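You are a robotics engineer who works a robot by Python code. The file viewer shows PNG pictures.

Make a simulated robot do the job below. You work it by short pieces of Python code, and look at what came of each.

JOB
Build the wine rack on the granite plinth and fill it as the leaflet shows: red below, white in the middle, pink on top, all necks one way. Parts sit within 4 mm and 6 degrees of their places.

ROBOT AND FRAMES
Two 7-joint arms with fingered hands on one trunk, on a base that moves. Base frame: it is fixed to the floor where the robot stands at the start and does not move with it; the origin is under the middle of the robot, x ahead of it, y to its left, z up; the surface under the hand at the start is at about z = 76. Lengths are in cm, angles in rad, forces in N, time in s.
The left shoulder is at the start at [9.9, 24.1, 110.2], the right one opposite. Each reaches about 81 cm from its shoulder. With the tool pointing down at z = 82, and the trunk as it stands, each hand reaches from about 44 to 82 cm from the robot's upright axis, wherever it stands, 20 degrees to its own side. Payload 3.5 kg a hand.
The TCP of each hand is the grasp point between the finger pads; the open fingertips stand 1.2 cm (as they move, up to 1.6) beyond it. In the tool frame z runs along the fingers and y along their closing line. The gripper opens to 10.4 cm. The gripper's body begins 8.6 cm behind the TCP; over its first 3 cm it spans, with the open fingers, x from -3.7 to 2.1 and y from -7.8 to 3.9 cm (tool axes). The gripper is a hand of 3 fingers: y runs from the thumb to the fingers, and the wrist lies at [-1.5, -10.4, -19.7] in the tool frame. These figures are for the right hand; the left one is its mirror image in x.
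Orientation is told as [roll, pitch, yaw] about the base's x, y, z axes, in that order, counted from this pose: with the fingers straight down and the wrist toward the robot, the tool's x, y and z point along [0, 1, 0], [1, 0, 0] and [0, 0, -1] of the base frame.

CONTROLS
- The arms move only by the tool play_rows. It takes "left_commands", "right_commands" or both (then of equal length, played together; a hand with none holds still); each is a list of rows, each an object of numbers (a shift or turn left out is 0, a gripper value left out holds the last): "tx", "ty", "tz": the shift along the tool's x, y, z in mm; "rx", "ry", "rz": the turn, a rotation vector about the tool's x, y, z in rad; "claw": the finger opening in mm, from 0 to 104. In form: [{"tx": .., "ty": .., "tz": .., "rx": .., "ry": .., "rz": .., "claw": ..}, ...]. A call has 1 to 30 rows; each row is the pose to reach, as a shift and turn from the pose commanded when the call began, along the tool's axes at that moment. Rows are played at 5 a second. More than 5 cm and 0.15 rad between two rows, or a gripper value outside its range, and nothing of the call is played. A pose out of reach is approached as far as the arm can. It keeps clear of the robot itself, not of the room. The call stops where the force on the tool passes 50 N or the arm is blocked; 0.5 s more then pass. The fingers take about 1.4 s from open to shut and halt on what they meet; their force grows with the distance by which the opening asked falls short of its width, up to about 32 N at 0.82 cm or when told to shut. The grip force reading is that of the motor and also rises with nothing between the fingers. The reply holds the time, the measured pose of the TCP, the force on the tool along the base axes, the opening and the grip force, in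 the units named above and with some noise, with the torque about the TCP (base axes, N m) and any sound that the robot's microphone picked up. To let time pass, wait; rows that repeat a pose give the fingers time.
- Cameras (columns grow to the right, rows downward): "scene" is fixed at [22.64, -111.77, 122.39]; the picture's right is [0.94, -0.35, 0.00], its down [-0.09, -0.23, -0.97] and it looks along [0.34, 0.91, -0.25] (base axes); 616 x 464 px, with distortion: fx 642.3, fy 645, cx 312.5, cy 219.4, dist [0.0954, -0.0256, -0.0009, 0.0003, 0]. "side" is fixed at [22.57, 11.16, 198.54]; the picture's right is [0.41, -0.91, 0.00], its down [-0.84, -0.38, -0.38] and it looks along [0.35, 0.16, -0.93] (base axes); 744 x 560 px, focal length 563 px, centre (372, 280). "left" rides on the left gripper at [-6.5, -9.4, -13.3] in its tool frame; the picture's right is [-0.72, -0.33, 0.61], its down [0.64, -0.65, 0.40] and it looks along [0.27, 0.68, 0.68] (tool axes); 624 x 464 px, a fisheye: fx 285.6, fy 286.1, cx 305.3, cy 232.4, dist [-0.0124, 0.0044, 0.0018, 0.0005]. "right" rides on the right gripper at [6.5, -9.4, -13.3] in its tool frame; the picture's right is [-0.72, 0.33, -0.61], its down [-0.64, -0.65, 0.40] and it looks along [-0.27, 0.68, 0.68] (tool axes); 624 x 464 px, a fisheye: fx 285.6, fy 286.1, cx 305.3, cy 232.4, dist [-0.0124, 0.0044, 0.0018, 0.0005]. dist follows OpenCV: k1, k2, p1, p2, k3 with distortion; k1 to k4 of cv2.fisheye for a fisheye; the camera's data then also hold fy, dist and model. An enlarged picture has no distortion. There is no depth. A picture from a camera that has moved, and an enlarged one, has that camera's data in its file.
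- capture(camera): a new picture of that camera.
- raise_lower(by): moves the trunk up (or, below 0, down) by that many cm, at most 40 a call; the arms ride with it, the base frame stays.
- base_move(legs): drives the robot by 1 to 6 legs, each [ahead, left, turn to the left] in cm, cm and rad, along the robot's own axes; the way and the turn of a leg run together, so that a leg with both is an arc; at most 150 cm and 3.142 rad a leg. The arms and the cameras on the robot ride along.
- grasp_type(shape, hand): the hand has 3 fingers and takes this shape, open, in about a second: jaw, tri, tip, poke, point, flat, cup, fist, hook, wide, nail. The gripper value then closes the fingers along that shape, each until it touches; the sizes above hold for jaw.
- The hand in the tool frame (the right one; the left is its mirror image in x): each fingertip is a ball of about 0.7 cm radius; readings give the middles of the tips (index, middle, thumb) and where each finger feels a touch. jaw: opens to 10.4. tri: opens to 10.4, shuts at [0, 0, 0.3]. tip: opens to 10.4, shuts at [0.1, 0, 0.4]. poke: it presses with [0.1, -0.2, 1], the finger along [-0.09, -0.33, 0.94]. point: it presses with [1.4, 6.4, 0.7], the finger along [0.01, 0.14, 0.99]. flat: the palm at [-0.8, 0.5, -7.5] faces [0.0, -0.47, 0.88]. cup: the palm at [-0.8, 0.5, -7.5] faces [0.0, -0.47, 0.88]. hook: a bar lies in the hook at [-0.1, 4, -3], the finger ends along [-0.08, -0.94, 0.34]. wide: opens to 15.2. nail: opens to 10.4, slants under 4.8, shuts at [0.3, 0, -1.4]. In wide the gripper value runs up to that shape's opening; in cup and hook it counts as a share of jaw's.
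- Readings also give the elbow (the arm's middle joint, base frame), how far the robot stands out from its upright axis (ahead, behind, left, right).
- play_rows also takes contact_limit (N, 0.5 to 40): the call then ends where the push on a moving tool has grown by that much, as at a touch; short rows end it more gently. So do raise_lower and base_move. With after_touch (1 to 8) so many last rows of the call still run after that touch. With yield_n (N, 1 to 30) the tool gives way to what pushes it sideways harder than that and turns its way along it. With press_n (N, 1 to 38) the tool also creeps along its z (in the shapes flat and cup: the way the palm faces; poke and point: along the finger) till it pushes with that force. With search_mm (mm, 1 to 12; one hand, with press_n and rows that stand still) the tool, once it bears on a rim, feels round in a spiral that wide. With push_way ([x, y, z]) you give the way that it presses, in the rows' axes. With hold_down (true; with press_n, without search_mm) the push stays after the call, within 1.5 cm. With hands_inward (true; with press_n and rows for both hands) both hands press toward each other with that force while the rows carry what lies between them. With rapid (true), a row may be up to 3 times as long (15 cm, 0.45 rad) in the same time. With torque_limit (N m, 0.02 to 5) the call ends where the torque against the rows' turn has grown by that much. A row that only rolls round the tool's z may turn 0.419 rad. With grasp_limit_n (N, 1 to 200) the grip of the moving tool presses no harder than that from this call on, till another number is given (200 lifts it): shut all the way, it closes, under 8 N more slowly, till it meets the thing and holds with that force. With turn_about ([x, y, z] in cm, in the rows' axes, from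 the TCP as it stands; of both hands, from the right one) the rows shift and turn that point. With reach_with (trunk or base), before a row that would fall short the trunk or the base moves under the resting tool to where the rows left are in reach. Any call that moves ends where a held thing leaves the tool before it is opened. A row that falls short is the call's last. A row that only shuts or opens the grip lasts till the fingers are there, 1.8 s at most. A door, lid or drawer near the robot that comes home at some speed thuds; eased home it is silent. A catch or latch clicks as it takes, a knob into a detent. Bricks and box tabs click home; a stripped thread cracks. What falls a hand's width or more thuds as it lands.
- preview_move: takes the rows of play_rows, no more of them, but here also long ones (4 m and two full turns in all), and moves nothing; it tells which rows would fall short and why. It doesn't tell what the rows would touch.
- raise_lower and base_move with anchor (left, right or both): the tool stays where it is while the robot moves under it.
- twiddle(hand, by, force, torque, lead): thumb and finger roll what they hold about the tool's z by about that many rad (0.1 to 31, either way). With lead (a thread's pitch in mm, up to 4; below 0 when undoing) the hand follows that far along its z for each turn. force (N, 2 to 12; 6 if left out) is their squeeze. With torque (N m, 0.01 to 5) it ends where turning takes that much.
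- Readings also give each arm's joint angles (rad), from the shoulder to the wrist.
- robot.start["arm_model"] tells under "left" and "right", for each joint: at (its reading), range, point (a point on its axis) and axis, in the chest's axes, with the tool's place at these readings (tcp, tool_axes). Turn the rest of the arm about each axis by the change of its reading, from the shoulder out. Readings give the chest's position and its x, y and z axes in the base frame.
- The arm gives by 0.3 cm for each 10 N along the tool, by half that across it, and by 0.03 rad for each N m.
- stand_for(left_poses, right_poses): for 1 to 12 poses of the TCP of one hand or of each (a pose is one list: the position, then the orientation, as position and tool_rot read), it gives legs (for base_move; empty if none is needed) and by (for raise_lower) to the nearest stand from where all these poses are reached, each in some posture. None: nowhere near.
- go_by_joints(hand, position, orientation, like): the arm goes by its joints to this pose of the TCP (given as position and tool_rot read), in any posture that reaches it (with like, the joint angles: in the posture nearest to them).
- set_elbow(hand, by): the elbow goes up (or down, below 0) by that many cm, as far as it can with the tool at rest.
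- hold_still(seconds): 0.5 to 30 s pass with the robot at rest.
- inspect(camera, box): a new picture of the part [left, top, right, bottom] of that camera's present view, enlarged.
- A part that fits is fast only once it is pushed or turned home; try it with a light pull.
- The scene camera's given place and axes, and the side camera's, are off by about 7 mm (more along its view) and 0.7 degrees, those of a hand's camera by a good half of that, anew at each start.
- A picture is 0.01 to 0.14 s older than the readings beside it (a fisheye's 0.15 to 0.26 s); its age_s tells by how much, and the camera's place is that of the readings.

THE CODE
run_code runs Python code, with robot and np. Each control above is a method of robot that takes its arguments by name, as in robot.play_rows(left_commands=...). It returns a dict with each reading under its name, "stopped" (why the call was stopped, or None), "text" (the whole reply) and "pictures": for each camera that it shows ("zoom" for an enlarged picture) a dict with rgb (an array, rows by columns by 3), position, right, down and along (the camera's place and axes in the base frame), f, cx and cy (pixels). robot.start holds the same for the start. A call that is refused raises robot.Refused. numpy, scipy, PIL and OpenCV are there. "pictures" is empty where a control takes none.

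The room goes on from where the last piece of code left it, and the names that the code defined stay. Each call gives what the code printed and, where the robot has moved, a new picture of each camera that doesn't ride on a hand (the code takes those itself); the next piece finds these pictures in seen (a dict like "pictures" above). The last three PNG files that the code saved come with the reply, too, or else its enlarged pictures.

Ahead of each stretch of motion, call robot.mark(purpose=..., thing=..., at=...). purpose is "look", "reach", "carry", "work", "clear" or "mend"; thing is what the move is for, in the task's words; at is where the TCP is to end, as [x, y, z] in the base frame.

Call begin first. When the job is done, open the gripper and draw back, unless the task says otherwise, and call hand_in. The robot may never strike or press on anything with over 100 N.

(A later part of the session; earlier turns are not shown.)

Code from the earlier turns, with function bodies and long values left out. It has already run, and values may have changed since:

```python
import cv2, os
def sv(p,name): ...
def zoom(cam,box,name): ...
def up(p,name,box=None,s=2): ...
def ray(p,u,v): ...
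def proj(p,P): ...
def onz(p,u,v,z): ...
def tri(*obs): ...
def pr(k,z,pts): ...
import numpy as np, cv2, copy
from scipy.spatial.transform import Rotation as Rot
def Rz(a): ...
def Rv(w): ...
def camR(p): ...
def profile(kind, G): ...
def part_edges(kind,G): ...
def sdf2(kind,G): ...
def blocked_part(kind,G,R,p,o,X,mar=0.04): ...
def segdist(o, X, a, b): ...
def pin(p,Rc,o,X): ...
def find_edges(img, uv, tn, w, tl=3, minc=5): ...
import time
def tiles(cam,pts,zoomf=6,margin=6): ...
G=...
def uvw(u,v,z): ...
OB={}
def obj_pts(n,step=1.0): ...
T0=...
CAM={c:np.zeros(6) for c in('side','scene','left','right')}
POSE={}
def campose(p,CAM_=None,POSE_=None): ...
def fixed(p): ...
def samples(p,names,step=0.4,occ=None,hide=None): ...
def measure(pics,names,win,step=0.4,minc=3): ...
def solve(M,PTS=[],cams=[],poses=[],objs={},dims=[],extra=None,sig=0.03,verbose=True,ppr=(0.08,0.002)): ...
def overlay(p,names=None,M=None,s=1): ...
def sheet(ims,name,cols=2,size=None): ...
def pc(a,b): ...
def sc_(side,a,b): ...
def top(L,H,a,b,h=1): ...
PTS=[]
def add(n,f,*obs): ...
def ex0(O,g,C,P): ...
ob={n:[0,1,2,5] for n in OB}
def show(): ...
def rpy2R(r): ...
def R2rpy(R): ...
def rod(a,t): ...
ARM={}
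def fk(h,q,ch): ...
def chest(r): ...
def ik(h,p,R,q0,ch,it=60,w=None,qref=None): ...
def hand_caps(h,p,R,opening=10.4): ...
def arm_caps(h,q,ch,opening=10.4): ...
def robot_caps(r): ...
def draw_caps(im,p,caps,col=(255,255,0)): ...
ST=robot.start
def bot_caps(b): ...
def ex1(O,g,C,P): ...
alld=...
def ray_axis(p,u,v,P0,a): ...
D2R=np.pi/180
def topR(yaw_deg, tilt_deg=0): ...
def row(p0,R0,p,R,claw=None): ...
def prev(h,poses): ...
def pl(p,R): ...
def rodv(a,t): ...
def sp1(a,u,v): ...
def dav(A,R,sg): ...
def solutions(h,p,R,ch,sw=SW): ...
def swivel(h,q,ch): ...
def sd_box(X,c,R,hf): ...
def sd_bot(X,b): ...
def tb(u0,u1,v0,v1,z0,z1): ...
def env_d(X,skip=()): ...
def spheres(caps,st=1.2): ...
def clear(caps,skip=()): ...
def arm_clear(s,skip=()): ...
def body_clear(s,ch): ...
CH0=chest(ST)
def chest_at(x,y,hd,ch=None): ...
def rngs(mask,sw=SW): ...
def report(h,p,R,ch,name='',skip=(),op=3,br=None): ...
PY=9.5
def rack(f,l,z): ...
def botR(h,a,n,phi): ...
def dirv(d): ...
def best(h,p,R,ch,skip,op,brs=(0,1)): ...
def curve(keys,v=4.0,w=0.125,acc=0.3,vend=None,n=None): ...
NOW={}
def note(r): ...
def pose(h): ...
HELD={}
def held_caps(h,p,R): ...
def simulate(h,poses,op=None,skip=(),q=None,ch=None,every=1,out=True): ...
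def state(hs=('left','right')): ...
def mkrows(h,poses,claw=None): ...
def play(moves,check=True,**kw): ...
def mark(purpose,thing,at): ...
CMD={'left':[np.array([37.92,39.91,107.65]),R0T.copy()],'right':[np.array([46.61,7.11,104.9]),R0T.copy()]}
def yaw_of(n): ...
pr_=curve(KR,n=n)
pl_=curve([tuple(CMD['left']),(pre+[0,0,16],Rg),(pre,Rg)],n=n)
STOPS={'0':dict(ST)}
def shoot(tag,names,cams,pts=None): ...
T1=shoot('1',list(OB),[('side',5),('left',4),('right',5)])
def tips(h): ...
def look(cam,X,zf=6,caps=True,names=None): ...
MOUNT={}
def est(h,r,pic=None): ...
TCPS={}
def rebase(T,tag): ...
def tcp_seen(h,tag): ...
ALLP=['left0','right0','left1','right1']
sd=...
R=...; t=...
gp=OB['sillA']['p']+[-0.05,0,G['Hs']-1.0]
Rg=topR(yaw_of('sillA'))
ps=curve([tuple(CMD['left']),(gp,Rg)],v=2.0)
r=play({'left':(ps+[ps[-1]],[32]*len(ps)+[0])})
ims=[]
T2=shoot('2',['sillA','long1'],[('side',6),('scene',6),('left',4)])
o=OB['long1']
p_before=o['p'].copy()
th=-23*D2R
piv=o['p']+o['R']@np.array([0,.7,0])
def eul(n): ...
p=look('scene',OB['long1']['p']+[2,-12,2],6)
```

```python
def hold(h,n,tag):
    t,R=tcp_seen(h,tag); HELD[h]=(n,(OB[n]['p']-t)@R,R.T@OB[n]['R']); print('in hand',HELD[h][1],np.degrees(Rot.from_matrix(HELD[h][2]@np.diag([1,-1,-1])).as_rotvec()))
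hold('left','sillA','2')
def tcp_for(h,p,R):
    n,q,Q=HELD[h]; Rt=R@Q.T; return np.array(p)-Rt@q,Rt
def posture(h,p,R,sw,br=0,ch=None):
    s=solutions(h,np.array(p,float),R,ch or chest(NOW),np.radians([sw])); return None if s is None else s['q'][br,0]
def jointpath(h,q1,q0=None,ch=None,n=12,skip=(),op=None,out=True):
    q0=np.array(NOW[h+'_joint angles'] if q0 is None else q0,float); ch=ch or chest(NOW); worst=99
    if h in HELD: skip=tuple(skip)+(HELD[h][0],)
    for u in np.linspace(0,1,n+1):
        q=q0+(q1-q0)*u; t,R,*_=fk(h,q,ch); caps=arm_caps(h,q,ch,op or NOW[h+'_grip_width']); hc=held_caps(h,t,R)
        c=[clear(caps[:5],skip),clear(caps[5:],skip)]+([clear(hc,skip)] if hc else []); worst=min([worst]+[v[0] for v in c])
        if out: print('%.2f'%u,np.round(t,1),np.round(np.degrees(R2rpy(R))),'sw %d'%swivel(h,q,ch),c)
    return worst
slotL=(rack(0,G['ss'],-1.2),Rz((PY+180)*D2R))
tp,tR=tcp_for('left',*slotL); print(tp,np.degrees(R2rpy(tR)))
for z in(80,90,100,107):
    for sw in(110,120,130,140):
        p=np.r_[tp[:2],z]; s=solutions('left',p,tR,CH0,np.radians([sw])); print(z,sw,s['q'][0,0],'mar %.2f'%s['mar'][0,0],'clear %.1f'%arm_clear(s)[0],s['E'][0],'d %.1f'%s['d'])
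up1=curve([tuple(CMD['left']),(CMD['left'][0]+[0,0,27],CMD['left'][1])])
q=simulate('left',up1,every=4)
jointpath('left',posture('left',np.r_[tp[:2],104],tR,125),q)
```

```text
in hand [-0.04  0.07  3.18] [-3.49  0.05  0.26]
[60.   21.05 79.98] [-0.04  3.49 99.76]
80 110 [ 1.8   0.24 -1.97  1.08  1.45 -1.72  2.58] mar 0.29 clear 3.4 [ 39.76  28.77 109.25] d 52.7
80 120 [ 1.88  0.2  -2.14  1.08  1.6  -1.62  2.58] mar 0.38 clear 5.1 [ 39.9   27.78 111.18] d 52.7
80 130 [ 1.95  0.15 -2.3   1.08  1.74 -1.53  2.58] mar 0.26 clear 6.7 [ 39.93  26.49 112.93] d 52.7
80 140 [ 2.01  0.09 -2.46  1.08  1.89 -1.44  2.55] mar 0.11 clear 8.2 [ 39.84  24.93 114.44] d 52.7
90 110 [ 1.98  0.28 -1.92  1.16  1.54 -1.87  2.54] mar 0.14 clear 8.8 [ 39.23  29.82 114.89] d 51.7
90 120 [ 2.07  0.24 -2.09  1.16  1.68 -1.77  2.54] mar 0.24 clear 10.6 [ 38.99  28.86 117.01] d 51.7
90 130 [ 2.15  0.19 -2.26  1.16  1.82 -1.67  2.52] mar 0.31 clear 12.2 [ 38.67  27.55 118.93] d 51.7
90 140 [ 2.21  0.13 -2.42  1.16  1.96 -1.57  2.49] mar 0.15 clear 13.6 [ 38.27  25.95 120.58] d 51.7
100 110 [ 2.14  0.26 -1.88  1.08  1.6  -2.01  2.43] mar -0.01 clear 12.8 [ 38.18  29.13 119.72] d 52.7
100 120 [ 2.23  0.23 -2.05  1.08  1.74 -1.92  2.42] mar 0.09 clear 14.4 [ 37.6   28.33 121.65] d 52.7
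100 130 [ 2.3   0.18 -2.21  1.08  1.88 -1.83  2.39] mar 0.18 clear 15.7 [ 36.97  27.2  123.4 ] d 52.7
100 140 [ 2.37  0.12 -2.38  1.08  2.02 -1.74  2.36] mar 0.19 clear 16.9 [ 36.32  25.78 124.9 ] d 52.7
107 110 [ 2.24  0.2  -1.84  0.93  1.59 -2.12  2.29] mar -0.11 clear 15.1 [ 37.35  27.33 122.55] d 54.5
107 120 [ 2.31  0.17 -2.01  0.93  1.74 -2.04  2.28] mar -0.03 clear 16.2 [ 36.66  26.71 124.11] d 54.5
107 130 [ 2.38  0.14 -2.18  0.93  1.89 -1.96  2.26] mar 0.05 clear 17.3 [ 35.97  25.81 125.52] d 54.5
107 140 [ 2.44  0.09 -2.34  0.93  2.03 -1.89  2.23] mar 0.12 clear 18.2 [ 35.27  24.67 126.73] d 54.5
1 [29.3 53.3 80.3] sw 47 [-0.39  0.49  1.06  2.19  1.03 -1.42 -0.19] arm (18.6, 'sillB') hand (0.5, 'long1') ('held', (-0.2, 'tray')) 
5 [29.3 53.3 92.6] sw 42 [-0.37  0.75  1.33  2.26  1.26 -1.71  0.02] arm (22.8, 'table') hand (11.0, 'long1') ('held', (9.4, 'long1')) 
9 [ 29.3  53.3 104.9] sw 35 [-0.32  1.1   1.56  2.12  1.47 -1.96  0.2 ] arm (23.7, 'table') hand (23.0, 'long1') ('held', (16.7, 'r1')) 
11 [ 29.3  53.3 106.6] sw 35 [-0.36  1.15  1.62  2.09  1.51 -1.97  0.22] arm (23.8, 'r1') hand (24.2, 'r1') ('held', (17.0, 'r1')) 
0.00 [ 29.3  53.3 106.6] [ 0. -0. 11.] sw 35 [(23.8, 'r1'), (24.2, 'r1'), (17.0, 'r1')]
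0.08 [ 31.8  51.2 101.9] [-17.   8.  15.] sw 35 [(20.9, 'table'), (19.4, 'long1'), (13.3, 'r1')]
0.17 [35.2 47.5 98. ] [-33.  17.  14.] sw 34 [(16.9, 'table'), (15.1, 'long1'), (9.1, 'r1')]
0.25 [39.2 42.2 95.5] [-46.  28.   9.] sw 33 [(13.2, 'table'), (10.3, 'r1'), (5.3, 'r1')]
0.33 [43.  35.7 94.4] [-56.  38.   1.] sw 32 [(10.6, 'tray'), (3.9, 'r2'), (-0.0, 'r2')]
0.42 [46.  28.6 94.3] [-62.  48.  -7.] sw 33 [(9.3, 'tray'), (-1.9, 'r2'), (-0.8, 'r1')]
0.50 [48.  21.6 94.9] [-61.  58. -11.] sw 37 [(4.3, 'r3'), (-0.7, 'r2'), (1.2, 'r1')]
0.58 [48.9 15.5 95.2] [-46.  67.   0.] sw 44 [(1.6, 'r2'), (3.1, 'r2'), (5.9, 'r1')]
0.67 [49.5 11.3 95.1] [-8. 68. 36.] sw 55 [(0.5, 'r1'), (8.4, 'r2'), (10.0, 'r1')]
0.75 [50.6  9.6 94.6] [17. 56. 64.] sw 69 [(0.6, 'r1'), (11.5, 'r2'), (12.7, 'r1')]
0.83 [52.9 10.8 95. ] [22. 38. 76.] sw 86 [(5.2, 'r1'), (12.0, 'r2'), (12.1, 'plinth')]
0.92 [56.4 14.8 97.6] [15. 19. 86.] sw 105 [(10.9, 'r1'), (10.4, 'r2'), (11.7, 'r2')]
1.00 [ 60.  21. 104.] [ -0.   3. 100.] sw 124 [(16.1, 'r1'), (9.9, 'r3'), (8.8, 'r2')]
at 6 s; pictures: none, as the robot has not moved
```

```python
def chguess(dz,x=None,lean=None):
    lean=12.8-dz*0.3 if lean is None else lean; return (np.array([7.8-dz*0.18 if x is None else x,0,110.7+dz]),Rv([0,lean*D2R,0]))
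KEY=[('sillB t',OB['sillB']['p']+[0,0,3.3],topR(11,25),('sillB',)),('long1',OB['long1']['p']+[0,0,3.3],topR(11),('long1',)),('long2',OB['long2']['p']+[0,0,3.3],topR(11),('long2',)),
 ('slotL',rack(0,17,2),topR(99.5),('plinth',)),('slotL hi',rack(0,17,27),topR(99.5),('plinth',)),('slotR t',rack(0,-17,2),topR(-80.5,25),('plinth',)),
 ('railF',rack(-4.8,0,3.9),topR(9.5),('plinth',)),('railB',rack(4.8,0,3.9),topR(9.5),('plinth',)),('over',np.array([45,30,107.]),topR(9.5),())]
for dz,st in[(12,(10,0,0)),(18,(13,0,0)),(18,(14,-6,0)),(22,(16,-4,0))]:
    print('trunk',dz,'stand',st)
    for n,p,R,sk in KEY: report('left',p,R,chest_at(*st,ch=chguess(dz)),n,sk,br=(0,))
print(topR(11,25)[:,2])
```

```text
trunk 12 stand (10, 0, 0)
sillB t d=46.8 hand (-0.6, 'long1') {0: [(-170, -170), (-115, 105)]} room [(-30, 175)]
long1 d=45.7 hand (0.4, 'long2') {0: [(-180, 105)]} room [(-30, 175)]
long2 d=47.3 hand (0.4, 'mid1') {0: [(-180, -175), (-140, 110), (170, 175)]} room [(-30, 175)]
slotL d=50.2 hand (2.8, 'table') {0: [(-15, -15), (80, 135)]} room [(-30, 0), (90, 175)]
slotL hi d=44.9 hand (10.5, 'r3') {0: [(115, 145)]} room [(-30, 175)]
slotR t d=53.7 hand (2.5, 'table') {0: [(5, 135)]} room [(-30, 175)]
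railF d=42.1 hand (4.7, 'table') {0: [(0, 135)]} room [(-30, 15), (80, 175)]
railB d=48.6 hand (4.7, 'table') {0: [(-10, 135)]} room [(-30, 10), (75, 175)]
over d=18.3 hand (6.0, 'r2') {} room [(-30, -25), (15, 175)]
trunk 18 stand (13, 0, 0)
sillB t d=50.3 hand (-0.6, 'long1') {0: [(-180, -170), (-80, 115)]} room [(-30, 175)]
long1 d=48.8 hand (0.4, 'long2') {0: [(-95, 125)]} room [(-30, 175)]
long2 d=50.2 hand (0.4, 'mid1') {0: [(-105, 125), (140, 165)]} room [(-30, 175)]
slotL d=51.7 hand (2.8, 'table') {0: [(-20, 10), (55, 130)]} room [(-30, 5), (75, 175)]
slotL hi d=43.2 hand (10.5, 'r3') {0: [(120, 140)]} room [(-30, 175)]
slotR t d=55.4 hand (2.5, 'table') {0: [(5, 125)]} room [(-30, 175)]
railF d=44.1 hand (4.7, 'table') {0: [(0, 125)]} room [(-30, 20), (70, 175)]
railB d=50.0 hand (4.7, 'table') {0: [(-5, 130)]} room [(-30, 10), (60, 175)]
over out of reach
trunk 18 stand (14, -6, 0)
sillB t d=55.3 hand (-0.6, 'long1') {0: [(-160, -155), (-70, 115), (135, 170)]} room [(-30, 175)]
long1 d=53.8 hand (0.4, 'long2') {0: [(-180, -175), (-85, 120), (150, 175)]} room [(-30, 175)]
long2 d=55.0 hand (0.4, 'mid1') {0: [(-180, -180), (-95, 120), (150, 175)]} room [(-30, 175)]
slotL d=49.7 hand (2.8, 'table') {0: [(-20, 15), (55, 125)]} room [(-30, 15), (75, 175)]
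slotL hi d=40.7 hand (10.5, 'r3') {0: [(110, 135)]} room [(-30, 175)]
slotR t d=51.9 hand (2.5, 'table') {0: [(-5, 130)]} room [(-30, 175)]
railF d=40.9 hand (4.7, 'table') {0: [(-5, 125)]} room [(-30, 25), (70, 175)]
railB d=47.2 hand (4.7, 'table') {0: [(-10, 130)]} room [(-30, 20), (65, 175)]
over d=18.3 hand (6.0, 'r2') {} room [(-30, 175)]
trunk 22 stand (16, -4, 0)
sillB t d=56.1 hand (-0.6, 'long1') {0: [(-145, -145), (-60, 110), (135, 155)]} room [(-30, 175)]
long1 d=54.4 hand (0.4, 'long2') {0: [(-180, -160), (-75, 120), (150, 175)]} room [(-30, 175)]
long2 d=55.5 hand (0.4, 'mid1') {0: [(-180, -165), (-80, 120), (150, 175)]} room [(-30, 175)]
slotL d=51.5 hand (2.8, 'table') {0: [(-20, 115)]} room [(-30, 20), (50, 175)]
slotL hi d=40.4 hand (10.5, 'r3') {} room [(-30, 175)]
slotR t d=54.3 hand (2.5, 'table') {0: [(0, 125)]} room [(-30, 175)]
railF d=43.6 hand (4.7, 'table') {0: [(-5, 120)]} room [(-30, 25), (55, 175)]
railB d=49.3 hand (4.7, 'table') {0: [(-10, 130)]} room [(-30, 25), (50, 175)]
over out of reach
[-0.08  0.41 -0.91]
at 6 s; pictures: none, as the robot has not moved
```

```python
def track(h,q,poses,ch,mar=0.3,k=0.2,kc=0.0,sub=2,p0=None):
    q=np.array(q,float); rng=ARM[h]['rng']; Q=[]
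    t,Rt,*_=fk(h,q,ch); last=(t,Rt)
    for p,R in poses:
        for s in range(1,sub+1):
            pp=last[0]+(p-last[0])*s/sub; RR=last[1]@Rv(Rot.from_matrix(last[1].T@R).as_rotvec()*s/sub)
            q,e,er=ik(h,pp,RR,q,ch,it=12)
            t,Rt,P,A,_=fk(h,q,ch); J=np.vstack([np.cross(A,t-P).T/20,A.T]); nv=np.linalg.svd(J)[2][-1]
            g=np.maximum(0,rng[:,0]+mar-q)-np.maximum(0,q-rng[:,1]+mar); g=k*g+kc*(rng.mean(1)-q)
            q=q+nv*(nv@g)
        q,e,er=ik(h,p,R,q,ch,it=12); last=(p,R); Q.append((q.copy(),e,er))
    return Q
DATA=[('left',ST['left_joint angles'],pl_,STOPS['1']['left_joint angles']),('right',ST['right_joint angles'],pr_,STOPS['1']['right_joint angles']),('left',STOPS['1']['left_joint angles'],ps,STOPS['2']['left_joint angles'])]
print([round(swivel(h,q1,CH0),1) for h,q0,P,q1 in DATA])
for mar,k,kc in[(0,0,0),(.2,.5,0),(.3,.3,0),(.3,1,0),(.4,.3,0),(.4,1,0),(.5,.2,0),(.5,1,0),(0,0,.02),(.3,1,.02)]:
    print(mar,k,kc,[round(swivel(h,track(h,q0,P,CH0,mar,k,kc)[-1][0],CH0),1) for h,q0,P,q1 in DATA])
```

```text
[np.float64(45.7), np.float64(63.9), np.float64(47.2)]
0 0 0 [np.float64(34.9), np.float64(56.8), np.float64(47.1)]
0.2 0.5 0 [np.float64(39.9), np.float64(61.7), np.float64(47.1)]
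0.3 0.3 0 [np.float64(41.9), np.float64(63.2), np.float64(47.1)]
0.3 1 0 [np.float64(48.9), np.float64(64.9), np.float64(47.1)]
0.4 0.3 0 [np.float64(46.7), np.float64(65.0), np.float64(47.1)]
0.4 1 0 [np.float64(56.0), np.float64(66.8), np.float64(47.1)]
0.5 0.2 0 [np.float64(48.2), np.float64(65.6), np.float64(47.3)]
0.5 1 0 [np.float64(60.7), np.float64(68.5), np.float64(47.9)]
0 0 0.02 [np.float64(33.5), np.float64(60.0), np.float64(47.4)]
0.3 1 0.02 [np.float64(44.6), np.float64(62.4), np.float64(47.4)]
at 6 s; pictures: none, as the robot has not moved
```

```python
def simulate(h,poses,op=None,skip=(),q=None,ch=None,every=1,out=True,mar=.35,k=.35):
    q=np.array(NOW[h+'_joint angles'] if q is None else q,float); ch=ch or chest(NOW); W=dict(arm=(99,''),hand=(99,''),held=(99,''),short=0,lim=9)
    if h in HELD: skip=tuple(skip)+(HELD[h][0],)
    for i,((p,R),(q,e,er)) in enumerate(zip(poses,track(h,q,poses,ch,mar,k))):
        o=op[i] if isinstance(op,(list,np.ndarray)) else (op or NOW[h+'_grip_width'])
        caps=arm_caps(h,q,ch,o); hc=held_caps(h,np.array(p),R); c=dict(arm=clear(caps[:5],skip),hand=clear(caps[5:],skip+('tray',)))
        if hc: c['held']=clear(hc,skip)
        for kk in c: W[kk]=min(W[kk],c[kk])
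        W['short']=max(W['short'],round(e+er*10,2)); W['lim']=min(W['lim'],round(float(np.minimum(q-ARM[h]['rng'][:,0],ARM[h]['rng'][:,1]-q).min()),2))
        if out and (i%every==0 or i==len(poses)-1): print(i+1,np.round(p,1),'sw %d'%swivel(h,q,ch),np.round(q,2),*c.values(),'SHORT %.1f %.2f'%(e,er) if e>.1 or er>.01 else '')
    W['sw']=round(swivel(h,q,ch)); W['n']=len(poses); simulate.W=W
    return q
A_=np.array
p0,R0=CMD['left']; hov=tp+[0,0,1.2+0.6]
K=[(p0,R0),(p0+[0,0,8],R0),(A_([32,51,109.]),topR(15)),(A_([52,30,109.]),topR(60)),(hov+[0,-1,24],topR(90)),(hov+[0,0,8],tR),(hov,tR)]
path=curve(K,v=4.5,w=.14); print(len(path))
for sw0 in(47,70,85):
    print('start swivel',sw0); simulate('left',path,q=posture('left',p0,R0,sw0),every=2,op=1.4); print(simulate.W)
print(robot.preview_move(left_commands=mkrows('left',path[:30]))['text'])
```

```text
23
start swivel 47
1 [29.3 53.3 80.6] sw 46 [-0.39  0.5   1.07  2.19  1.03 -1.43 -0.19] (18.9, 'sillB') (0.5, 'long1') (0.1, 'tray') 
3 [29.6 53.1 86.4] sw 45 [-0.38  0.61  1.18  2.26  1.12 -1.57 -0.06] (21.9, 'table') (4.9, 'long1') (3.7, 'long1') 
5 [31.  51.7 95.2] sw 43 [-0.35  0.86  1.31  2.3   1.26 -1.75  0.21] (22.2, 'table') (13.2, 'long1') (11.5, 'long1') 
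7 [ 34.2  48.6 102.9] sw 49 [-0.36  1.18  1.38  2.3   1.36 -1.85  0.59] (23.7, 'r1') (18.0, 'r1') (10.5, 'r1') 
9 [ 39.5  43.1 107.4] sw 67 [-0.41  1.57  1.33  2.26  1.39 -1.88  1.1 ] (23.3, 'r1') (13.4, 'r1') (7.8, 'r2') 
11 [ 45.6  36.6 108.7] sw 90 [-0.47  1.98  1.23  2.12  1.44 -1.87  1.59] (22.3, 'r1') (9.4, 'r2') (5.8, 'r2') 
13 [ 51.6  30.1 108.2] sw 109 [-0.56  2.38  1.14  1.84  1.54 -1.85  1.95] (20.7, 'r1') (7.3, 'r2') (5.3, 'r2') 
15 [ 56.5  24.4 106.1] sw 104 [-0.81  2.53  1.33  1.63  1.49 -1.94  2.21] (17.3, 'r1') (6.7, 'r2') (3.8, 'r2') SHORT 1.6 0.11
17 [59.4 21.3 99. ] sw 101 [-1.    2.54  1.37  1.61  1.47 -1.85  2.48] (13.8, 'r1') (3.6, 'r3') (7.1, 'r2') SHORT 3.3 0.22
19 [59.9 21.  90.2] sw 103 [-1.12  2.54  1.3   1.6   1.45 -1.73  2.64] (9.4, 'r2') (2.6, 'r3') (7.0, 'r2') SHORT 4.0 0.22
21 [60.  21.  84.1] sw 113 [-1.07  2.54  1.07  1.64  1.51 -1.49  2.71] (6.0, 'r2') (1.5, 'r3') (2.9, 'plinth') SHORT 4.9 0.26
23 [60.  21.1 81.8] sw 116 [-1.05  2.54  0.98  1.67  1.52 -1.39  2.73] (4.6, 'r2') (0.5, 'r2') (0.6, 'plinth') SHORT 5.5 0.29
{'arm': (4.6, 'r2'), 'hand': (0.5, 'long1'), 'held': (0.1, 'tray'), 'short': np.float64(8.35), 'lim': 0.03, 'sw': 117, 'n': 23}
start swivel 70
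1 [29.3 53.3 80.6] sw 69 [-0.75  0.66  1.06  2.19  1.14 -1.1  -0.01] (18.9, 'sillB') (0.5, 'long1') (0.1, 'tray') 
3 [29.6 53.1 86.4] sw 66 [-0.77  0.73  1.24  2.26  1.24 -1.25  0.07] (23.8, 'r1') (4.9, 'long1') (3.7, 'long1') 
5 [31.  51.7 95.2] sw 61 [-0.76  0.9   1.49  2.3   1.36 -1.48  0.28] (23.8, 'r1') (13.2, 'long1') (11.5, 'long1') 
7 [ 34.2  48.6 102.9] sw 58 [-0.75  1.19  1.66  2.3   1.43 -1.7   0.62] (23.8, 'r1') (18.0, 'r1') (10.5, 'r1') 
9 [ 39.5  43.1 107.4] sw 67 [-0.78  1.57  1.7   2.26  1.39 -1.88  1.1 ] (23.3, 'r1') (13.4, 'r1') (7.8, 'r2') 
11 [ 45.6  36.6 108.7] sw 85 [-0.66  1.96  1.45  2.12  1.39 -1.95  1.58] (21.7, 'r1') (9.4, 'r2') (5.8, 'r2') 
13 [ 51.6  30.1 108.2] sw 102 [-0.68  2.35  1.31  1.84  1.47 -1.95  1.94] (19.7, 'r1') (7.3, 'r2') (5.3, 'r2') 
15 [ 56.5  24.4 106.1] sw 104 [-0.81  2.53  1.33  1.63  1.5  -1.94  2.21] (17.3, 'r1') (6.8, 'r2') (3.8, 'r2') SHORT 1.5 0.10
17 [59.4 21.3 99. ] sw 101 [-1.    2.54  1.37  1.61  1.47 -1.85  2.48] (13.8, 'r1') (3.6, 'r3') (7.1, 'r2') SHORT 3.3 0.22
19 [59.9 21.  90.2] sw 103 [-1.12  2.54  1.3   1.6   1.45 -1.73  2.64] (9.4, 'r2') (2.6, 'r3') (7.0, 'r2') SHORT 4.0 0.22
21 [60.  21.  84.1] sw 113 [-1.07  2.54  1.07  1.64  1.51 -1.49  2.71] (6.0, 'r2') (1.5, 'r3') (2.9, 'plinth') SHORT 4.9 0.26
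23 [60.  21.1 81.8] sw 116 [-1.05  2.54  0.98  1.67  1.52 -1.39  2.73] (4.6, 'r2') (0.5, 'r2') (0.6, 'plinth') SHORT 5.5 0.29
{'arm': (4.6, 'r2'), 'hand': (0.5, 'long1'), 'held': (0.1, 'tray'), 'short': np.float64(8.35), 'lim': 0.03, 'sw': 117, 'n': 23}
start swivel 85
1 [29.3 53.3 80.6] sw 80 [-0.94  0.74  1.09  2.19  1.17 -0.94  0.08] (18.9, 'sillB') (0.5, 'long1') (0.1, 'tray') 
3 [29.6 53.1 86.4] sw 72 [-0.88  0.75  1.27  2.26  1.26 -1.16  0.1 ] (23.8, 'r1') (4.9, 'long1') (3.7, 'long1') 
5 [31.  51.7 95.2] sw 64 [-0.83  0.91  1.52  2.3   1.38 -1.43  0.29] (23.8, 'r1') (13.2, 'long1') (11.5, 'long1') 
7 [ 34.2  48.6 102.9] sw 60 [-0.81  1.19  1.71  2.3   1.43 -1.67  0.62] (23.8, 'r1') (18.0, 'r1') (10.5, 'r1') 
9 [ 39.5  43.1 107.4] sw 67 [-0.83  1.57  1.75  2.26  1.39 -1.88  1.1 ] (23.3, 'r1') (13.4, 'r1') (7.8, 'r2') 
11 [ 45.6  36.6 108.7] sw 85 [-0.68  1.96  1.47  2.12  1.39 -1.96  1.57] (21.6, 'r1') (9.4, 'r2') (5.8, 'r2') 
13 [ 51.6  30.1 108.2] sw 102 [-0.67  2.35  1.29  1.84  1.48 -1.94  1.94] (19.8, 'r1') (7.3, 'r2') (5.3, 'r2') 
15 [ 56.5  24.4 106.1] sw 104 [-0.81  2.53  1.33  1.63  1.5  -1.94  2.21] (17.3, 'r1') (6.8, 'r2') (3.8, 'r2') SHORT 1.5 0.10
17 [59.4 21.3 99. ] sw 101 [-1.    2.54  1.37  1.61  1.47 -1.85  2.48] (13.8, 'r1') (3.6, 'r3') (7.1, 'r2') SHORT 3.3 0.22
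19 [59.9 21.  90.2] sw 103 [-1.12  2.54  1.3   1.6   1.45 -1.73  2.64] (9.4, 'r2') (2.6, 'r3') (7.0, 'r2') SHORT 4.0 0.22
21 [60.  21.  84.1] sw 113 [-1.07  2.54  1.07  1.64  1.51 -1.49  2.71] (6.0, 'r2') (1.5, 'r3') (2.9, 'plinth') SHORT 4.9 0.26
23 [60.  21.1 81.8] sw 116 [-1.05  2.54  0.98  1.67  1.52 -1.39  2.73] (4.6, 'r2') (0.5, 'r2') (0.6, 'plinth') SHORT 5.5 0.29
{'arm': (4.6, 'r2'), 'hand': (0.5, 'long1'), 'held': (0.1, 'tray'), 'short': np.float64(8.35), 'lim': 0.03, 'sw': 117, 'n': 23}
left hand would fall short: row 15, 16, 17, 18, 19, 20, 21, 22, 23 (row 15: joint 2, 6 at its end (1 is at the shoulder); short by 2.5 cm and 0.087 rad; another posture of the arm reaches the last pose; with reach_with the robot looks for a place from which the rows are in reach)
left fingertips at the last pose, as now bent (base frame): [[60.5, 22.1, 81.3], [58.8, 21.9, 81.3], [60.3, 19.4, 81.5]]
at 6 s; pictures: scene, side
```

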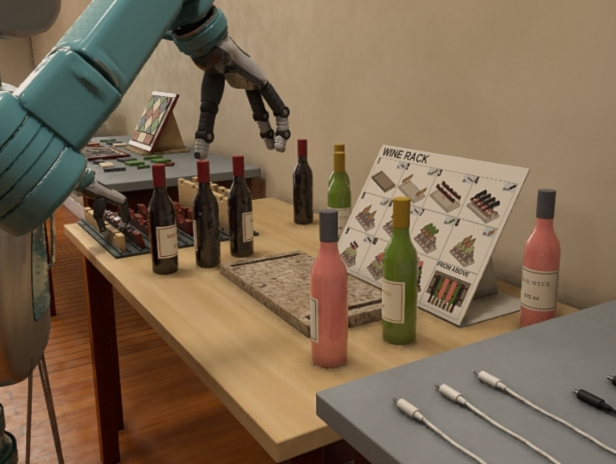

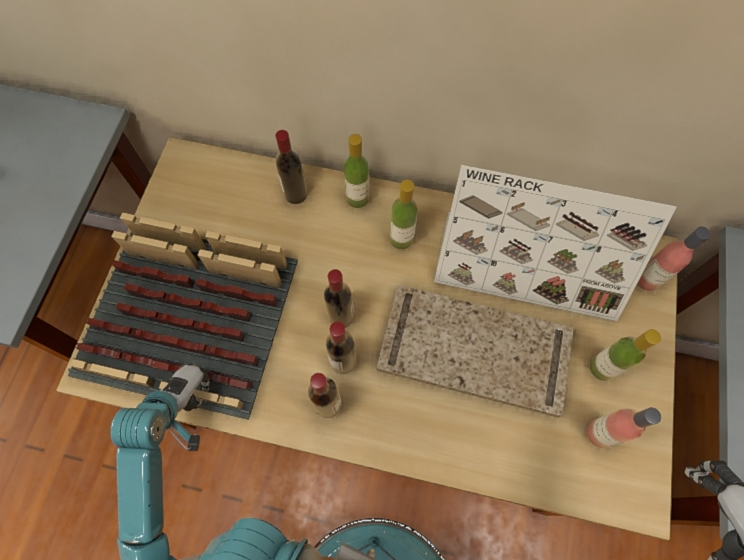

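```python
src7=r'''
def quick(h,poses,q,ch,op,skip,mar=.35,k=.35):
    """cheap cost terms along a path"""
    rng=ARM[h]['rng']; out=[]; q=np.array(q,float); CS=[]
    for p,R in poses:
        for it in range(3):
            t,Rt,P,A,_=fk(h,q,ch); J=np.vstack([np.cross(A,t-P).T/20,A.T]); dR=R@Rt.T
            e=np.r_[(p-t)/20,0.5*np.array([dR[2,1]-dR[1,2],dR[0,2]-dR[2,0],dR[1,0]-dR[0,1]])]
            u,s,vt=np.linalg.svd(J); dq=vt[:6].T@((u.T@e)*s/(s*s+1e-3)); nv=vt[6]
            if it<2: dq=dq+nv*(nv@(k*(np.maximum(0,rng[:,0]+mar-q)-np.maximum(0,q-rng[:,1]+mar))))
            q=q+np.clip(dq,-.5,.5)
        out.append((q.copy(),np.linalg.norm(e),P))
    Q=np.array([o[0] for o in out]); err=np.array([o[1] for o in out]); P=np.array([o[2] for o in out])
    lim=np.minimum(Q-rng[:,0],rng[:,1]-Q); lim[:,3]=np.minimum(lim[:,3],Q[:,3]-0.42)
    T=np.linspace(0,1,7)[None,:,None]
    XA=np.concatenate([P[:,1,None]+(.3+.7*T)*(P[:,3]-P[:,1])[:,None],P[:,4,None]+T*(P[:,5]-P[:,4])[:,None]],1); rA=np.r_[np.full(7,5.8),np.full(7,4.9)]
    I=np.eye(3); z=np.zeros(3); Cl,rl=spheres(hand_caps(h,z,I,op)); hc=held_caps(h,z,I)
    Ps=np.array([p for p,R in poses]); Rs=np.array([R for p,R in poses]); W=lambda C:Ps[:,None]+np.einsum('nij,mj->nmi',Rs,C)
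    sk=tuple(skip)+((HELD[h][0],) if h in HELD else ())
    dmin=lambda X,r,s:np.min([(d-r).min(1) for d in env_d(X,s).values()],0)
    bodyd=lambda X,r:(sd_box(X,ch[0]+ch[1]@np.array([1,0,-15.]),ch[1],np.array([5,9,22.]))-6-r).min(1)
    XH=W(Cl); o=dict(Q=Q,err=err,lim=lim.min(1),arm=dmin(XA,rA,sk),hand=dmin(XH,rl,sk+('tray',)),body=np.minimum(bodyd(XA[:,3:],rA[3:]),bodyd(XH,rl)),P=Ps,dq=np.abs(np.diff(Q,axis=0)).max(1))
    if hc: C,r=spheres(hc,2.0); o['held']=dmin(W(C),r,sk); o['body']=np.minimum(o['body'],bodyd(W(C),r))
    return o
def pcost(o,p0,p1,need=3.5,armneed=5.5,limneed=0.14):
    d=np.minimum(np.linalg.norm(o['P']-p0,axis=1),np.linalg.norm(o['P']-p1,axis=1)); ramp=np.clip((d-4)/14,0,1)*need
    c=np.maximum(0,ramp-o['hand']).max()*3+np.maximum(0,armneed-o['arm']).max()*3+np.maximum(0,limneed-o['lim']).max()*80+np.maximum(0,limneed-o['lim']).mean()*80+np.maximum(0,o['err']-.004).max()*300+np.maximum(0,1-o['body']).max()*3+np.maximum(0,o['dq']-.36).max()*30
    if 'held' in o: c+=np.maximum(0,ramp-o['held']).max()*3
    return c
def search(h,head,mid,tail,op,skip=(),q=None,ch=None,extra=None,secs=40,sp=4.,sr=.2,seed=0,v=4.5,w=.14,**kw):
    """moves the middle control poses so that the path is short and clear"""
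    q=NOW[h+'_joint angles'] if q is None else q; ch=ch or chest(NOW); rs=np.random.default_rng(seed); m=len(mid)
    def keys(x): return head+[(mid[i][0]+x[6*i:6*i+3]*sp,Rv(x[6*i+3:6*i+6]*sr)@mid[i][1]) for i in range(m)]+tail
    def f(x):
        ps=curve(keys(x),v=v,w=w); o=quick(h,ps,q,ch,op,skip); Rs=Rot.from_matrix([head[0][1]]+[R for p,R in ps])
        L=np.linalg.norm(np.diff(np.r_[[head[0][0]],o['P']],axis=0),axis=1).sum(); A=(Rs[:-1].inv()*Rs[1:]).magnitude().sum()
        return pcost(o,head[0][0],tail[-1][0],**kw)+L*0.05+A*1.2+max(0,len(ps)-29)*2+(extra(o) if extra else 0)
    n=6*m; lam=14; mu=6; wts=np.log(mu+.5)-np.log(np.arange(1,mu+1)); wts/=wts.sum(); mean=np.zeros(n); C=np.eye(n); sig=1.0; bx=mean.copy(); bf=f(mean); f0=bf; t0=time.time(); g=0
    while time.time()-t0<secs:
        Lc=np.linalg.cholesky(C); Y=rs.standard_normal((lam,n))@Lc.T; F=np.array([f(mean+sig*y) for y in Y]); i=np.argsort(F)[:mu]
        if F[i[0]]<bf: bf=F[i[0]]; bx=mean+sig*Y[i[0]]
        mean=mean+sig*(wts@Y[i]); C=0.85*C+0.15*(Y[i].T*wts)@Y[i]+1e-9*np.eye(n); sig*=0.975; g+=1
    print('cost %.1f -> %.1f in %d rounds'%(f0,bf,g)); K=keys(bx)
    for p,R in K[len(head):len(head)+m]: print('   via',np.round(p,1),np.round(np.degrees(R2rpy(R))))
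    return K
'''
open('mot2.py','w').write(src7); exec(src7)
print(os.cpu_count())
head=[(p0,R0),(p0+[0,0,9],R0)]; tail=[(hov+[0,0,10],tR),(hov,tR)]
mid=[(A_([46,54,97.]),topR(20)),(A_([60,42,113.]),topR(40)),(A_([60,18,110.]),topR(75))]
K=search('left',head,mid,tail,1.4,skip=('long1','tray'),secs=45)
path=curve(K,v=4.5,w=.14); simulate('left',path,every=2,op=1.4); print(simulate.W)
print(robot.preview_move(left_commands=mkrows('left',path[:30]))['text'])
```

```text
2
cost 62.9 -> 54.1 in 61 rounds
   via [ 18.5  52.2 101.8] [-6. -3. 12.]
   via [ 53.1  33.  123.5] [-9. -8. 43.]
   via [ 61.2  26.  106.4] [-69.   4.  25.]
1 [29.3 53.3 80.6] sw 47 [-0.4   0.5   1.07  2.19  1.03 -1.42 -0.19] (18.9, 'sillB') (0.5, 'long1') (0.1, 'tray') 
3 [28.4 53.2 86.4] sw 45 [-0.41  0.58  1.23  2.26  1.16 -1.57 -0.1 ] (22.8, 'table') (5.2, 'long1') (4.2, 'sillB') 
5 [26.2 52.  95. ] sw 40 [-0.43  0.71  1.51  2.32  1.4  -1.76  0.07] (23.8, 'r1') (14.1, 'long1') (12.0, 'sillB') 
7 [ 27.4  48.8 103.1] sw 39 [-0.52  0.95  1.72  2.35  1.57 -1.83  0.43] (23.8, 'r1') (20.1, 'r1') (13.1, 'r1') 
9 [ 32.7  44.8 109.2] sw 46 [-0.61  1.27  1.81  2.33  1.59 -1.84  0.83] (23.8, 'r1') (17.0, 'r1') (10.3, 'r1') 
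11 [ 39.3  40.7 113.7] sw 57 [-0.66  1.6   1.81  2.22  1.52 -1.86  1.13] (23.3, 'r1') (15.8, 'r1') (13.1, 'r2') 
13 [ 46.5  36.3 116.6] sw 68 [-0.69  1.86  1.74  2.05  1.44 -1.8   1.35] (22.3, 'r1') (16.3, 'r2') (14.6, 'r2') 
15 [ 53.7  31.8 116.3] sw 75 [-0.8   1.96  1.71  1.94  1.39 -1.55  1.54] (21.2, 'r1') (14.9, 'r3') (11.2, 'r2') 
17 [ 58.3  27.9 110.6] sw 82 [-0.94  1.95  1.59  1.99  1.28 -1.21  1.82] (19.7, 'r1') (9.6, 'r3') (4.2, 'r3') 
19 [ 59.8  25.2 103.7] sw 93 [-0.94  2.1   1.4   2.    1.16 -1.28  2.2 ] (14.7, 'r1') (5.3, 'r3') (3.6, 'r2') 
21 [60.1 23.8 99.3] sw 101 [-0.92  2.32  1.28  1.89  1.24 -1.45  2.42] (14.0, 'r2') (3.7, 'r3') (3.9, 'r2') 
23 [60.2 22.6 95. ] sw 99 [-1.09  2.51  1.38  1.68  1.28 -1.7   2.51] (11.8, 'r2') (4.6, 'r3') (4.3, 'r2') 
25 [60.1 21.6 89.8] sw 103 [-1.12  2.52  1.28  1.65  1.38 -1.66  2.62] (8.8, 'r2') (2.6, 'r3') (5.8, 'r2') SHORT 2.6 0.15
27 [60.  21.1 84.1] sw 113 [-1.07  2.54  1.07  1.65  1.5  -1.48  2.71] (6.0, 'r2') (1.5, 'r3') (2.9, 'plinth') SHORT 4.7 0.26
29 [60.  21.1 81.8] sw 116 [-1.05  2.54  0.98  1.67  1.52 -1.39  2.73] (4.6, 'r2') (0.5, 'r2') (0.6, 'plinth') SHORT 5.5 0.29
{'arm': (4.6, 'r2'), 'hand': (0.5, 'long1'), 'held': (0.1, 'tray'), 'short': np.float64(8.35), 'lim': 0.03, 'sw': 117, 'n': 29}
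left hand would fall short: row 24, 25, 26, 27, 28, 29 (row 24: joint 1, 2 at its end (1 is at the shoulder); short by 0.9 cm and 0.052 rad; another posture of the arm reaches the last pose; with reach_with the robot looks for a place from which the rows are in reach)
left fingertips at the last pose, as now bent (base frame): [[60.5, 22.1, 81.3], [58.8, 21.9, 81.3], [60.3, 19.4, 81.5]]
at 6 s; pictures: scene, side
```

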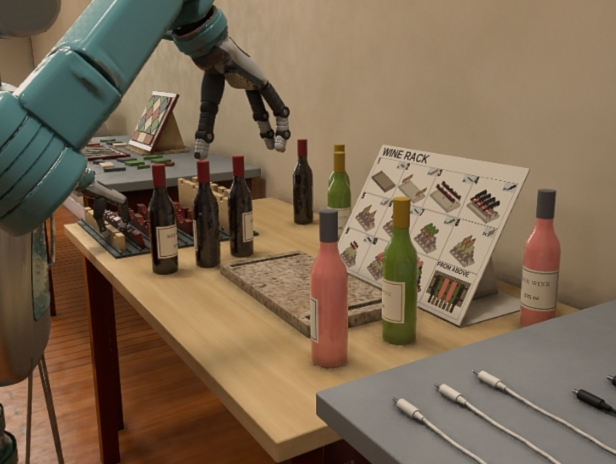

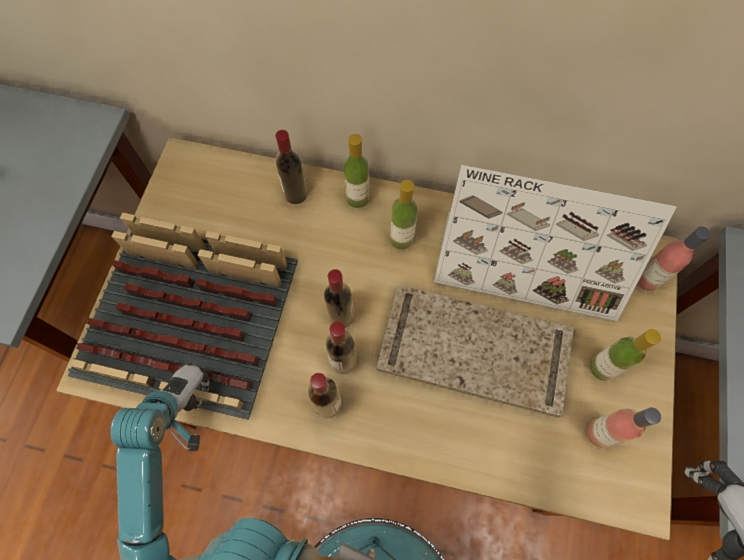

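```python
mid=[(A_([55,54,94.]),topR(11)),(A_([66,44,113.]),topR(25)),(A_([60,18,112.]),topR(65))]
path=curve(head+mid+tail,v=4.5,w=.14); simulate('left',path,every=2,op=1.4); print(simulate.W)
exq=lambda o:np.maximum(0,o['Q'][:,1]-1.3).max()*60
K=search('left',head,mid,tail,1.4,skip=('long1','tray'),secs=45,extra=exq,armneed=4.5)
path=curve(K,v=4.5,w=.14); simulate('left',path,every=2,op=1.4); print(simulate.W)
print(robot.preview_move(left_commands=mkrows('left',path[:30]))['text'])
```

```text
1 [29.4 53.3 80.6] sw 47 [-0.39  0.5   1.07  2.19  1.03 -1.42 -0.19] (18.9, 'sillB') (0.4, 'long1') (0.1, 'tray') 
3 [31.9 53.4 85.8] sw 45 [-0.34  0.66  1.1   2.21  1.08 -1.54 -0.04] (20.5, 'table') (3.8, 'long1') (2.2, 'long1') 
5 [39.3 53.2 90.7] sw 49 [-0.17  0.95  0.91  2.09  1.09 -1.55  0.17] (19.1, 'table') (8.9, 'long2') (6.9, 'long2') 
7 [47.5 52.6 94.4] sw 66 [ 0.04  1.31  0.54  1.88  1.17 -1.37  0.38] (19.7, 'r1') (10.6, 'panA1') (9.8, 'r3') 
9 [55.1 51.  98.9] sw 107 [-0.15  1.95  0.32  1.63  1.58 -0.9   0.57] (20.5, 'r2') (11.5, 'panA1') (6.5, 'r3') 
11 [ 60.7  47.3 104.8] sw 118 [-0.34  2.23  0.47  1.42  1.77 -0.93  0.65] (21.6, 'r3') (10.8, 'r3') (5.9, 'r3') 
13 [ 63.3  40.6 110. ] sw 126 [-0.39  2.47  0.57  1.32  1.81 -1.1   0.92] (21.8, 'r1') (10.3, 'r3') (9.2, 'r3') 
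15 [ 62.9  31.9 111.5] sw 110 [-0.64  2.53  1.1   1.33  1.49 -1.56  1.35] (19.6, 'r1') (11.1, 'r3') (8.5, 'r3') 
17 [ 61.5  24.9 109. ] sw 92 [-0.95  2.53  1.58  1.5   1.23 -1.93  1.77] (15.4, 'r1') (9.2, 'r3') (7.4, 'r2') SHORT 1.7 0.09
19 [ 60.5  21.5 103.2] sw 91 [-1.07  2.54  1.6   1.6   1.28 -1.98  2.17] (12.6, 'r1') (6.6, 'r3') (5.7, 'r2') SHORT 3.1 0.17
21 [60.1 20.7 94.6] sw 95 [-1.12  2.54  1.48  1.63  1.39 -1.98  2.52] (11.2, 'r1') (3.4, 'r3') (6.5, 'r2') SHORT 5.6 0.13
23 [60.  21.  86.7] sw 108 [-1.09  2.54  1.16  1.63  1.48 -1.59  2.67] (7.6, 'r2') (1.7, 'r3') (5.5, 'plinth') SHORT 4.4 0.24
25 [60.  21.  82.5] sw 115 [-1.06  2.54  1.01  1.66  1.51 -1.42  2.72] (5.1, 'r2') (0.9, 'r2') (1.3, 'plinth') SHORT 5.3 0.28
26 [60.  21.1 81.8] sw 116 [-1.05  2.54  0.98  1.67  1.52 -1.39  2.73] (4.6, 'r2') (0.5, 'r2') (0.6, 'plinth') SHORT 5.5 0.29
{'arm': (4.6, 'r2'), 'hand': (0.4, 'long1'), 'held': (0.1, 'tray'), 'short': np.float64(8.35), 'lim': 0.03, 'sw': 117, 'n': 26}
cost 175.2 -> 11.1 in 57 rounds
   via [55.6 49.7 85.9] [-15. -20.   7.]
   via [ 44.7  36.1 118.5] [-56.  22.  -8.]
   via [ 55.1   8.6 118.8] [-42.  56.  19.]
1 [29.4 53.3 80.6] sw 47 [-0.39  0.5   1.07  2.19  1.03 -1.42 -0.19] (18.9, 'sillB') (0.4, 'long1') (0.1, 'tray') 
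3 [32.3 52.9 85.4] sw 44 [-0.33  0.63  1.09  2.2   1.11 -1.51 -0.07] (20.1, 'table') (3.4, 'long1') (1.4, 'long1') 
5 [40.5 51.1 88.7] sw 43 [-0.13  0.8   0.91  2.07  1.16 -1.44  0.06] (17.4, 'table') (6.7, 'long2') (3.9, 'long2') 
7 [47.8 47.9 92.7] sw 46 [ 0.13  0.99  0.63  1.88  1.3  -1.37  0.2 ] (15.6, 'table') (9.9, 'panA1') (6.5, 'mid2') 
9 [ 49.6  43.7 100.2] sw 52 [ 0.48  1.21  0.31  1.73  1.59 -1.44  0.4 ] (19.0, 'tray') (8.5, 'r3') (4.4, 'r2') 
11 [ 48.8  38.9 107.7] sw 49 [ 1.07  1.24 -0.14  1.62  1.78 -1.63  0.65] (20.0, 'r1') (9.4, 'r3') (7.8, 'r2') 
13 [ 48.3  32.6 114. ] sw 41 [ 1.48  1.07 -0.38  1.55  1.84 -1.84  1.01] (17.1, 'r1') (11.9, 'r2') (8.5, 'r2') 
15 [ 49.8  24.4 117.1] sw 44 [ 1.72  0.89 -0.61  1.5   1.86 -1.87  1.4 ] (14.0, 'r1') (15.1, 'r2') (10.9, 'r2') 
17 [ 52.6  18.2 115.4] sw 55 [ 1.86  0.75 -0.84  1.48  1.78 -1.85  1.7 ] (12.0, 'r1') (15.7, 'r2') (12.7, 'r2') 
19 [ 54.9  16.2 111.4] sw 66 [ 1.93  0.68 -1.06  1.48  1.69 -1.85  1.92] (11.7, 'r1') (14.0, 'r2') (12.0, 'r2') 
21 [ 56.5  16.3 106.5] sw 77 [ 1.99  0.63 -1.27  1.49  1.61 -1.86  2.1 ] (11.5, 'r1') (11.6, 'r2') (10.2, 'r2') 
23 [ 57.8  17.4 101. ] sw 88 [ 2.02  0.55 -1.48  1.46  1.54 -1.87  2.28] (10.8, 'r1') (9.3, 'r2') (9.0, 'r2') 
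25 [59.  19.1 94.3] sw 98 [ 2.    0.44 -1.7   1.36  1.5  -1.86  2.45] (8.8, 'r1') (7.9, 'r3') (8.0, 'r2') 
27 [59.8 20.6 86.7] sw 106 [ 1.91  0.31 -1.88  1.2   1.47 -1.82  2.55] (5.3, 'r1') (5.5, 'r3') (5.5, 'plinth') 
29 [60.  21.  82.5] sw 110 [ 1.85  0.26 -1.96  1.12  1.47 -1.75  2.58] (3.4, 'r1') (3.2, 'plinth') (1.3, 'plinth') 
30 [60.  21.1 81.8] sw 111 [ 1.84  0.25 -1.98  1.11  1.48 -1.73  2.58] (3.1, 'r1') (2.4, 'plinth') (0.6, 'plinth') 
{'arm': (3.1, 'r1'), 'hand': (0.4, 'long1'), 'held': (0.1, 'tray'), 'short': 0, 'lim': 0.13, 'sw': 111, 'n': 30}
every row is in reach
left fingertips at the last pose, as now bent (base frame): [[60.5, 22.1, 81.3], [58.8, 21.9, 81.3], [60.3, 19.4, 81.5]]
at 6 s; pictures: scene, side
```

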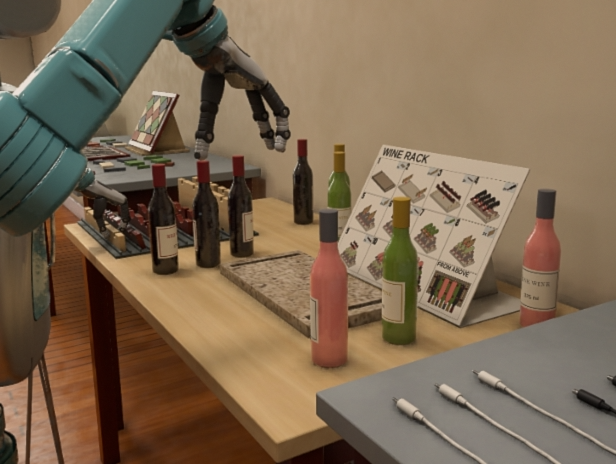

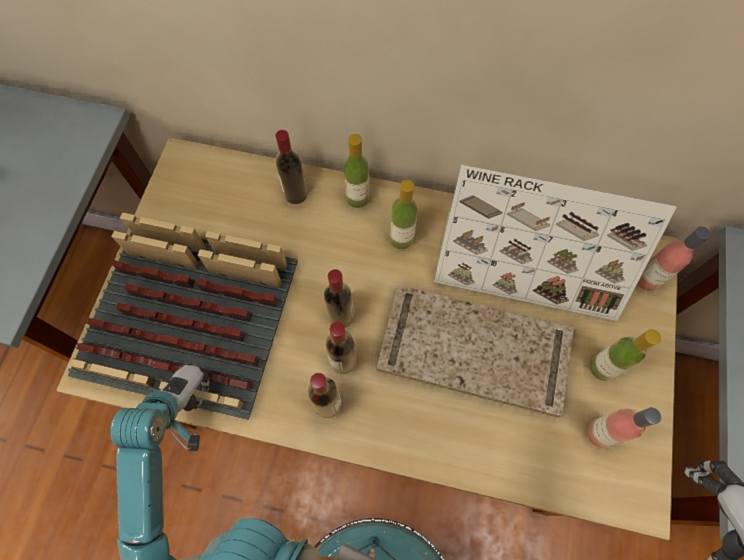

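```python
head=[(p0,R0),(p0+[0,0,8],R0),(p0+[2,0,13],R0)]; tail=[(hov+[0,-1,22],tR)]
mid=K[2:5]; mid=[(mid[0][0]+[0,0,6],mid[0][1]),mid[1],mid[2]]
exq=lambda o:np.maximum(0,o['Q'][:,1]-1.22).max()*60
K2=search('left',head,mid,tail,1.4,skip=('tray',),secs=50,extra=exq,armneed=7,sp=3,sr=.15,limneed=.1)
path=curve(K2,v=4.5,w=.14); q=simulate('left',path,every=2,op=1.4); print(simulate.W)
down=curve([tail[0],(hov+[0,0,8],tR),(hov,tR)])
for mar,k in[(.35,.35),(.25,.3),(.3,1),(.5,.3),(.15,.5)]:
    q=simulate('left',path,op=1.4,out=False,mar=mar,k=k); w1=simulate.W; simulate('left',down,q=q,op=1.4,out=False,mar=mar,k=k); print(w1,simulate.W['arm'],simulate.W['sw'])
print(robot.preview_move(left_commands=mkrows('left',path[:30]))['text'])
```

```text
cost 180.7 -> 13.3 in 52 rounds
   via [53.5 47.2 89.1] [-35. -27. -11.]
   via [ 46.8  35.9 115.8] [-47.  28. -27.]
   via [ 43.2   2.8 116.6] [-11.  49.  43.]
1 [29.3 53.3 80.6] sw 47 [-0.4   0.5   1.07  2.19  1.03 -1.42 -0.19] (18.9, 'sillB') (0.5, 'long1') (0.1, 'tray') 
3 [29.8 53.3 86.4] sw 45 [-0.38  0.62  1.18  2.24  1.13 -1.56 -0.08] (21.9, 'table') (4.8, 'long1') (3.5, 'long1') 
5 [36.1 51.9 91. ] sw 43 [-0.24  0.81  1.1   2.09  1.32 -1.54 -0.03] (19.8, 'table') (8.9, 'long1') (6.2, 'long2') 
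7 [43.2 49.6 91.4] sw 44 [-0.04  0.91  0.85  1.83  1.52 -1.4  -0.14] (16.7, 'table') (9.4, 'long2') (5.2, 'mid1') 
9 [49.1 45.8 94.9] sw 50 [ 0.33  1.1   0.41  1.54  1.79 -1.38 -0.18] (16.5, 'table') (9.8, 'r3') (6.1, 'r2') 
11 [ 49.6  40.8 102.3] sw 51 [ 0.95  1.19 -0.13  1.45  1.86 -1.6   0.12] (18.8, 'long1') (6.8, 'r3') (4.8, 'r2') 
13 [ 48.2  34.5 108.5] sw 45 [ 1.38  1.08 -0.4   1.5   1.83 -1.84  0.56] (17.0, 'r1') (7.4, 'r2') (6.1, 'r2') 
15 [ 46.5  26.8 112.6] sw 48 [ 1.66  0.97 -0.62  1.6   1.87 -1.93  1.06] (15.2, 'r1') (10.5, 'r2') (7.2, 'r2') 
17 [ 45.7  19.  114.4] sw 57 [ 1.88  0.83 -0.86  1.67  1.9  -1.92  1.53] (14.0, 'r1') (14.4, 'r2') (9.8, 'r1') 
19 [ 46.5  14.4 114.2] sw 69 [ 2.05  0.71 -1.08  1.67  1.89 -1.92  1.86] (14.5, 'r1') (16.1, 'r2') (13.1, 'r1') 
21 [ 48.4  12.6 112.7] sw 82 [ 2.19  0.61 -1.3   1.62  1.86 -1.92  2.08] (15.8, 'r1') (16.2, 'r2') (14.6, 'r1') 
23 [ 51.1  13.  110.6] sw 94 [ 2.29  0.51 -1.52  1.53  1.84 -1.92  2.23] (16.8, 'r1') (15.1, 'r2') (14.8, 'r1') 
25 [ 54.3  14.9 108.1] sw 106 [ 2.35  0.39 -1.75  1.39  1.83 -1.93  2.32] (17.3, 'r1') (13.4, 'r2') (13.6, 'r2') 
27 [ 57.6  17.7 105.6] sw 118 [ 2.36  0.26 -1.97  1.19  1.83 -1.93  2.36] (17.0, 'r1') (11.9, 'r2') (11.1, 'r2') 
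29 [ 59.5  19.6 104.1] sw 126 [ 2.34  0.17 -2.13  1.03  1.87 -1.92  2.35] (16.6, 'r1') (10.9, 'r3') (9.9, 'r2') 
30 [ 60.   20.1 103.8] sw 130 [ 2.34  0.14 -2.19  0.99  1.89 -1.91  2.33] (16.6, 'r1') (10.5, 'r3') (9.7, 'r2') 
{'arm': (14.0, 'r1'), 'hand': (0.5, 'long1'), 'held': (0.1, 'tray'), 'short': 0, 'lim': 0.08, 'sw': 130, 'n': 30}
{'arm': (14.0, 'r1'), 'hand': (0.5, 'long1'), 'held': (0.1, 'tray'), 'short': 0, 'lim': 0.08, 'sw': 130, 'n': 30} (6.6, 'r1') 127
{'arm': (12.9, 'r1'), 'hand': (0.5, 'long1'), 'held': (0.1, 'tray'), 'short': 0, 'lim': 0.04, 'sw': 124, 'n': 30} (6.8, 'r1') 128
{'arm': (15.8, 'table'), 'hand': (0.5, 'long1'), 'held': (0.1, 'tray'), 'short': 0, 'lim': 0.14, 'sw': 139, 'n': 30} (6.8, 'r1') 128
{'arm': (15.0, 'r1'), 'hand': (0.5, 'long1'), 'held': (0.1, 'tray'), 'short': 0, 'lim': 0.11, 'sw': 133, 'n': 30} (5.8, 'r1') 124
{'arm': (12.9, 'r1'), 'hand': (0.5, 'long1'), 'held': (0.1, 'tray'), 'short': 0, 'lim': 0.04, 'sw': 124, 'n': 30} (6.3, 'r1') 126
every row is in reach
left fingertips at the last pose, as now bent (base frame): [[60.5, 21.1, 103.3], [58.8, 20.9, 103.3], [60.4, 18.4, 103.5]]
at 6 s; pictures: scene, side
```

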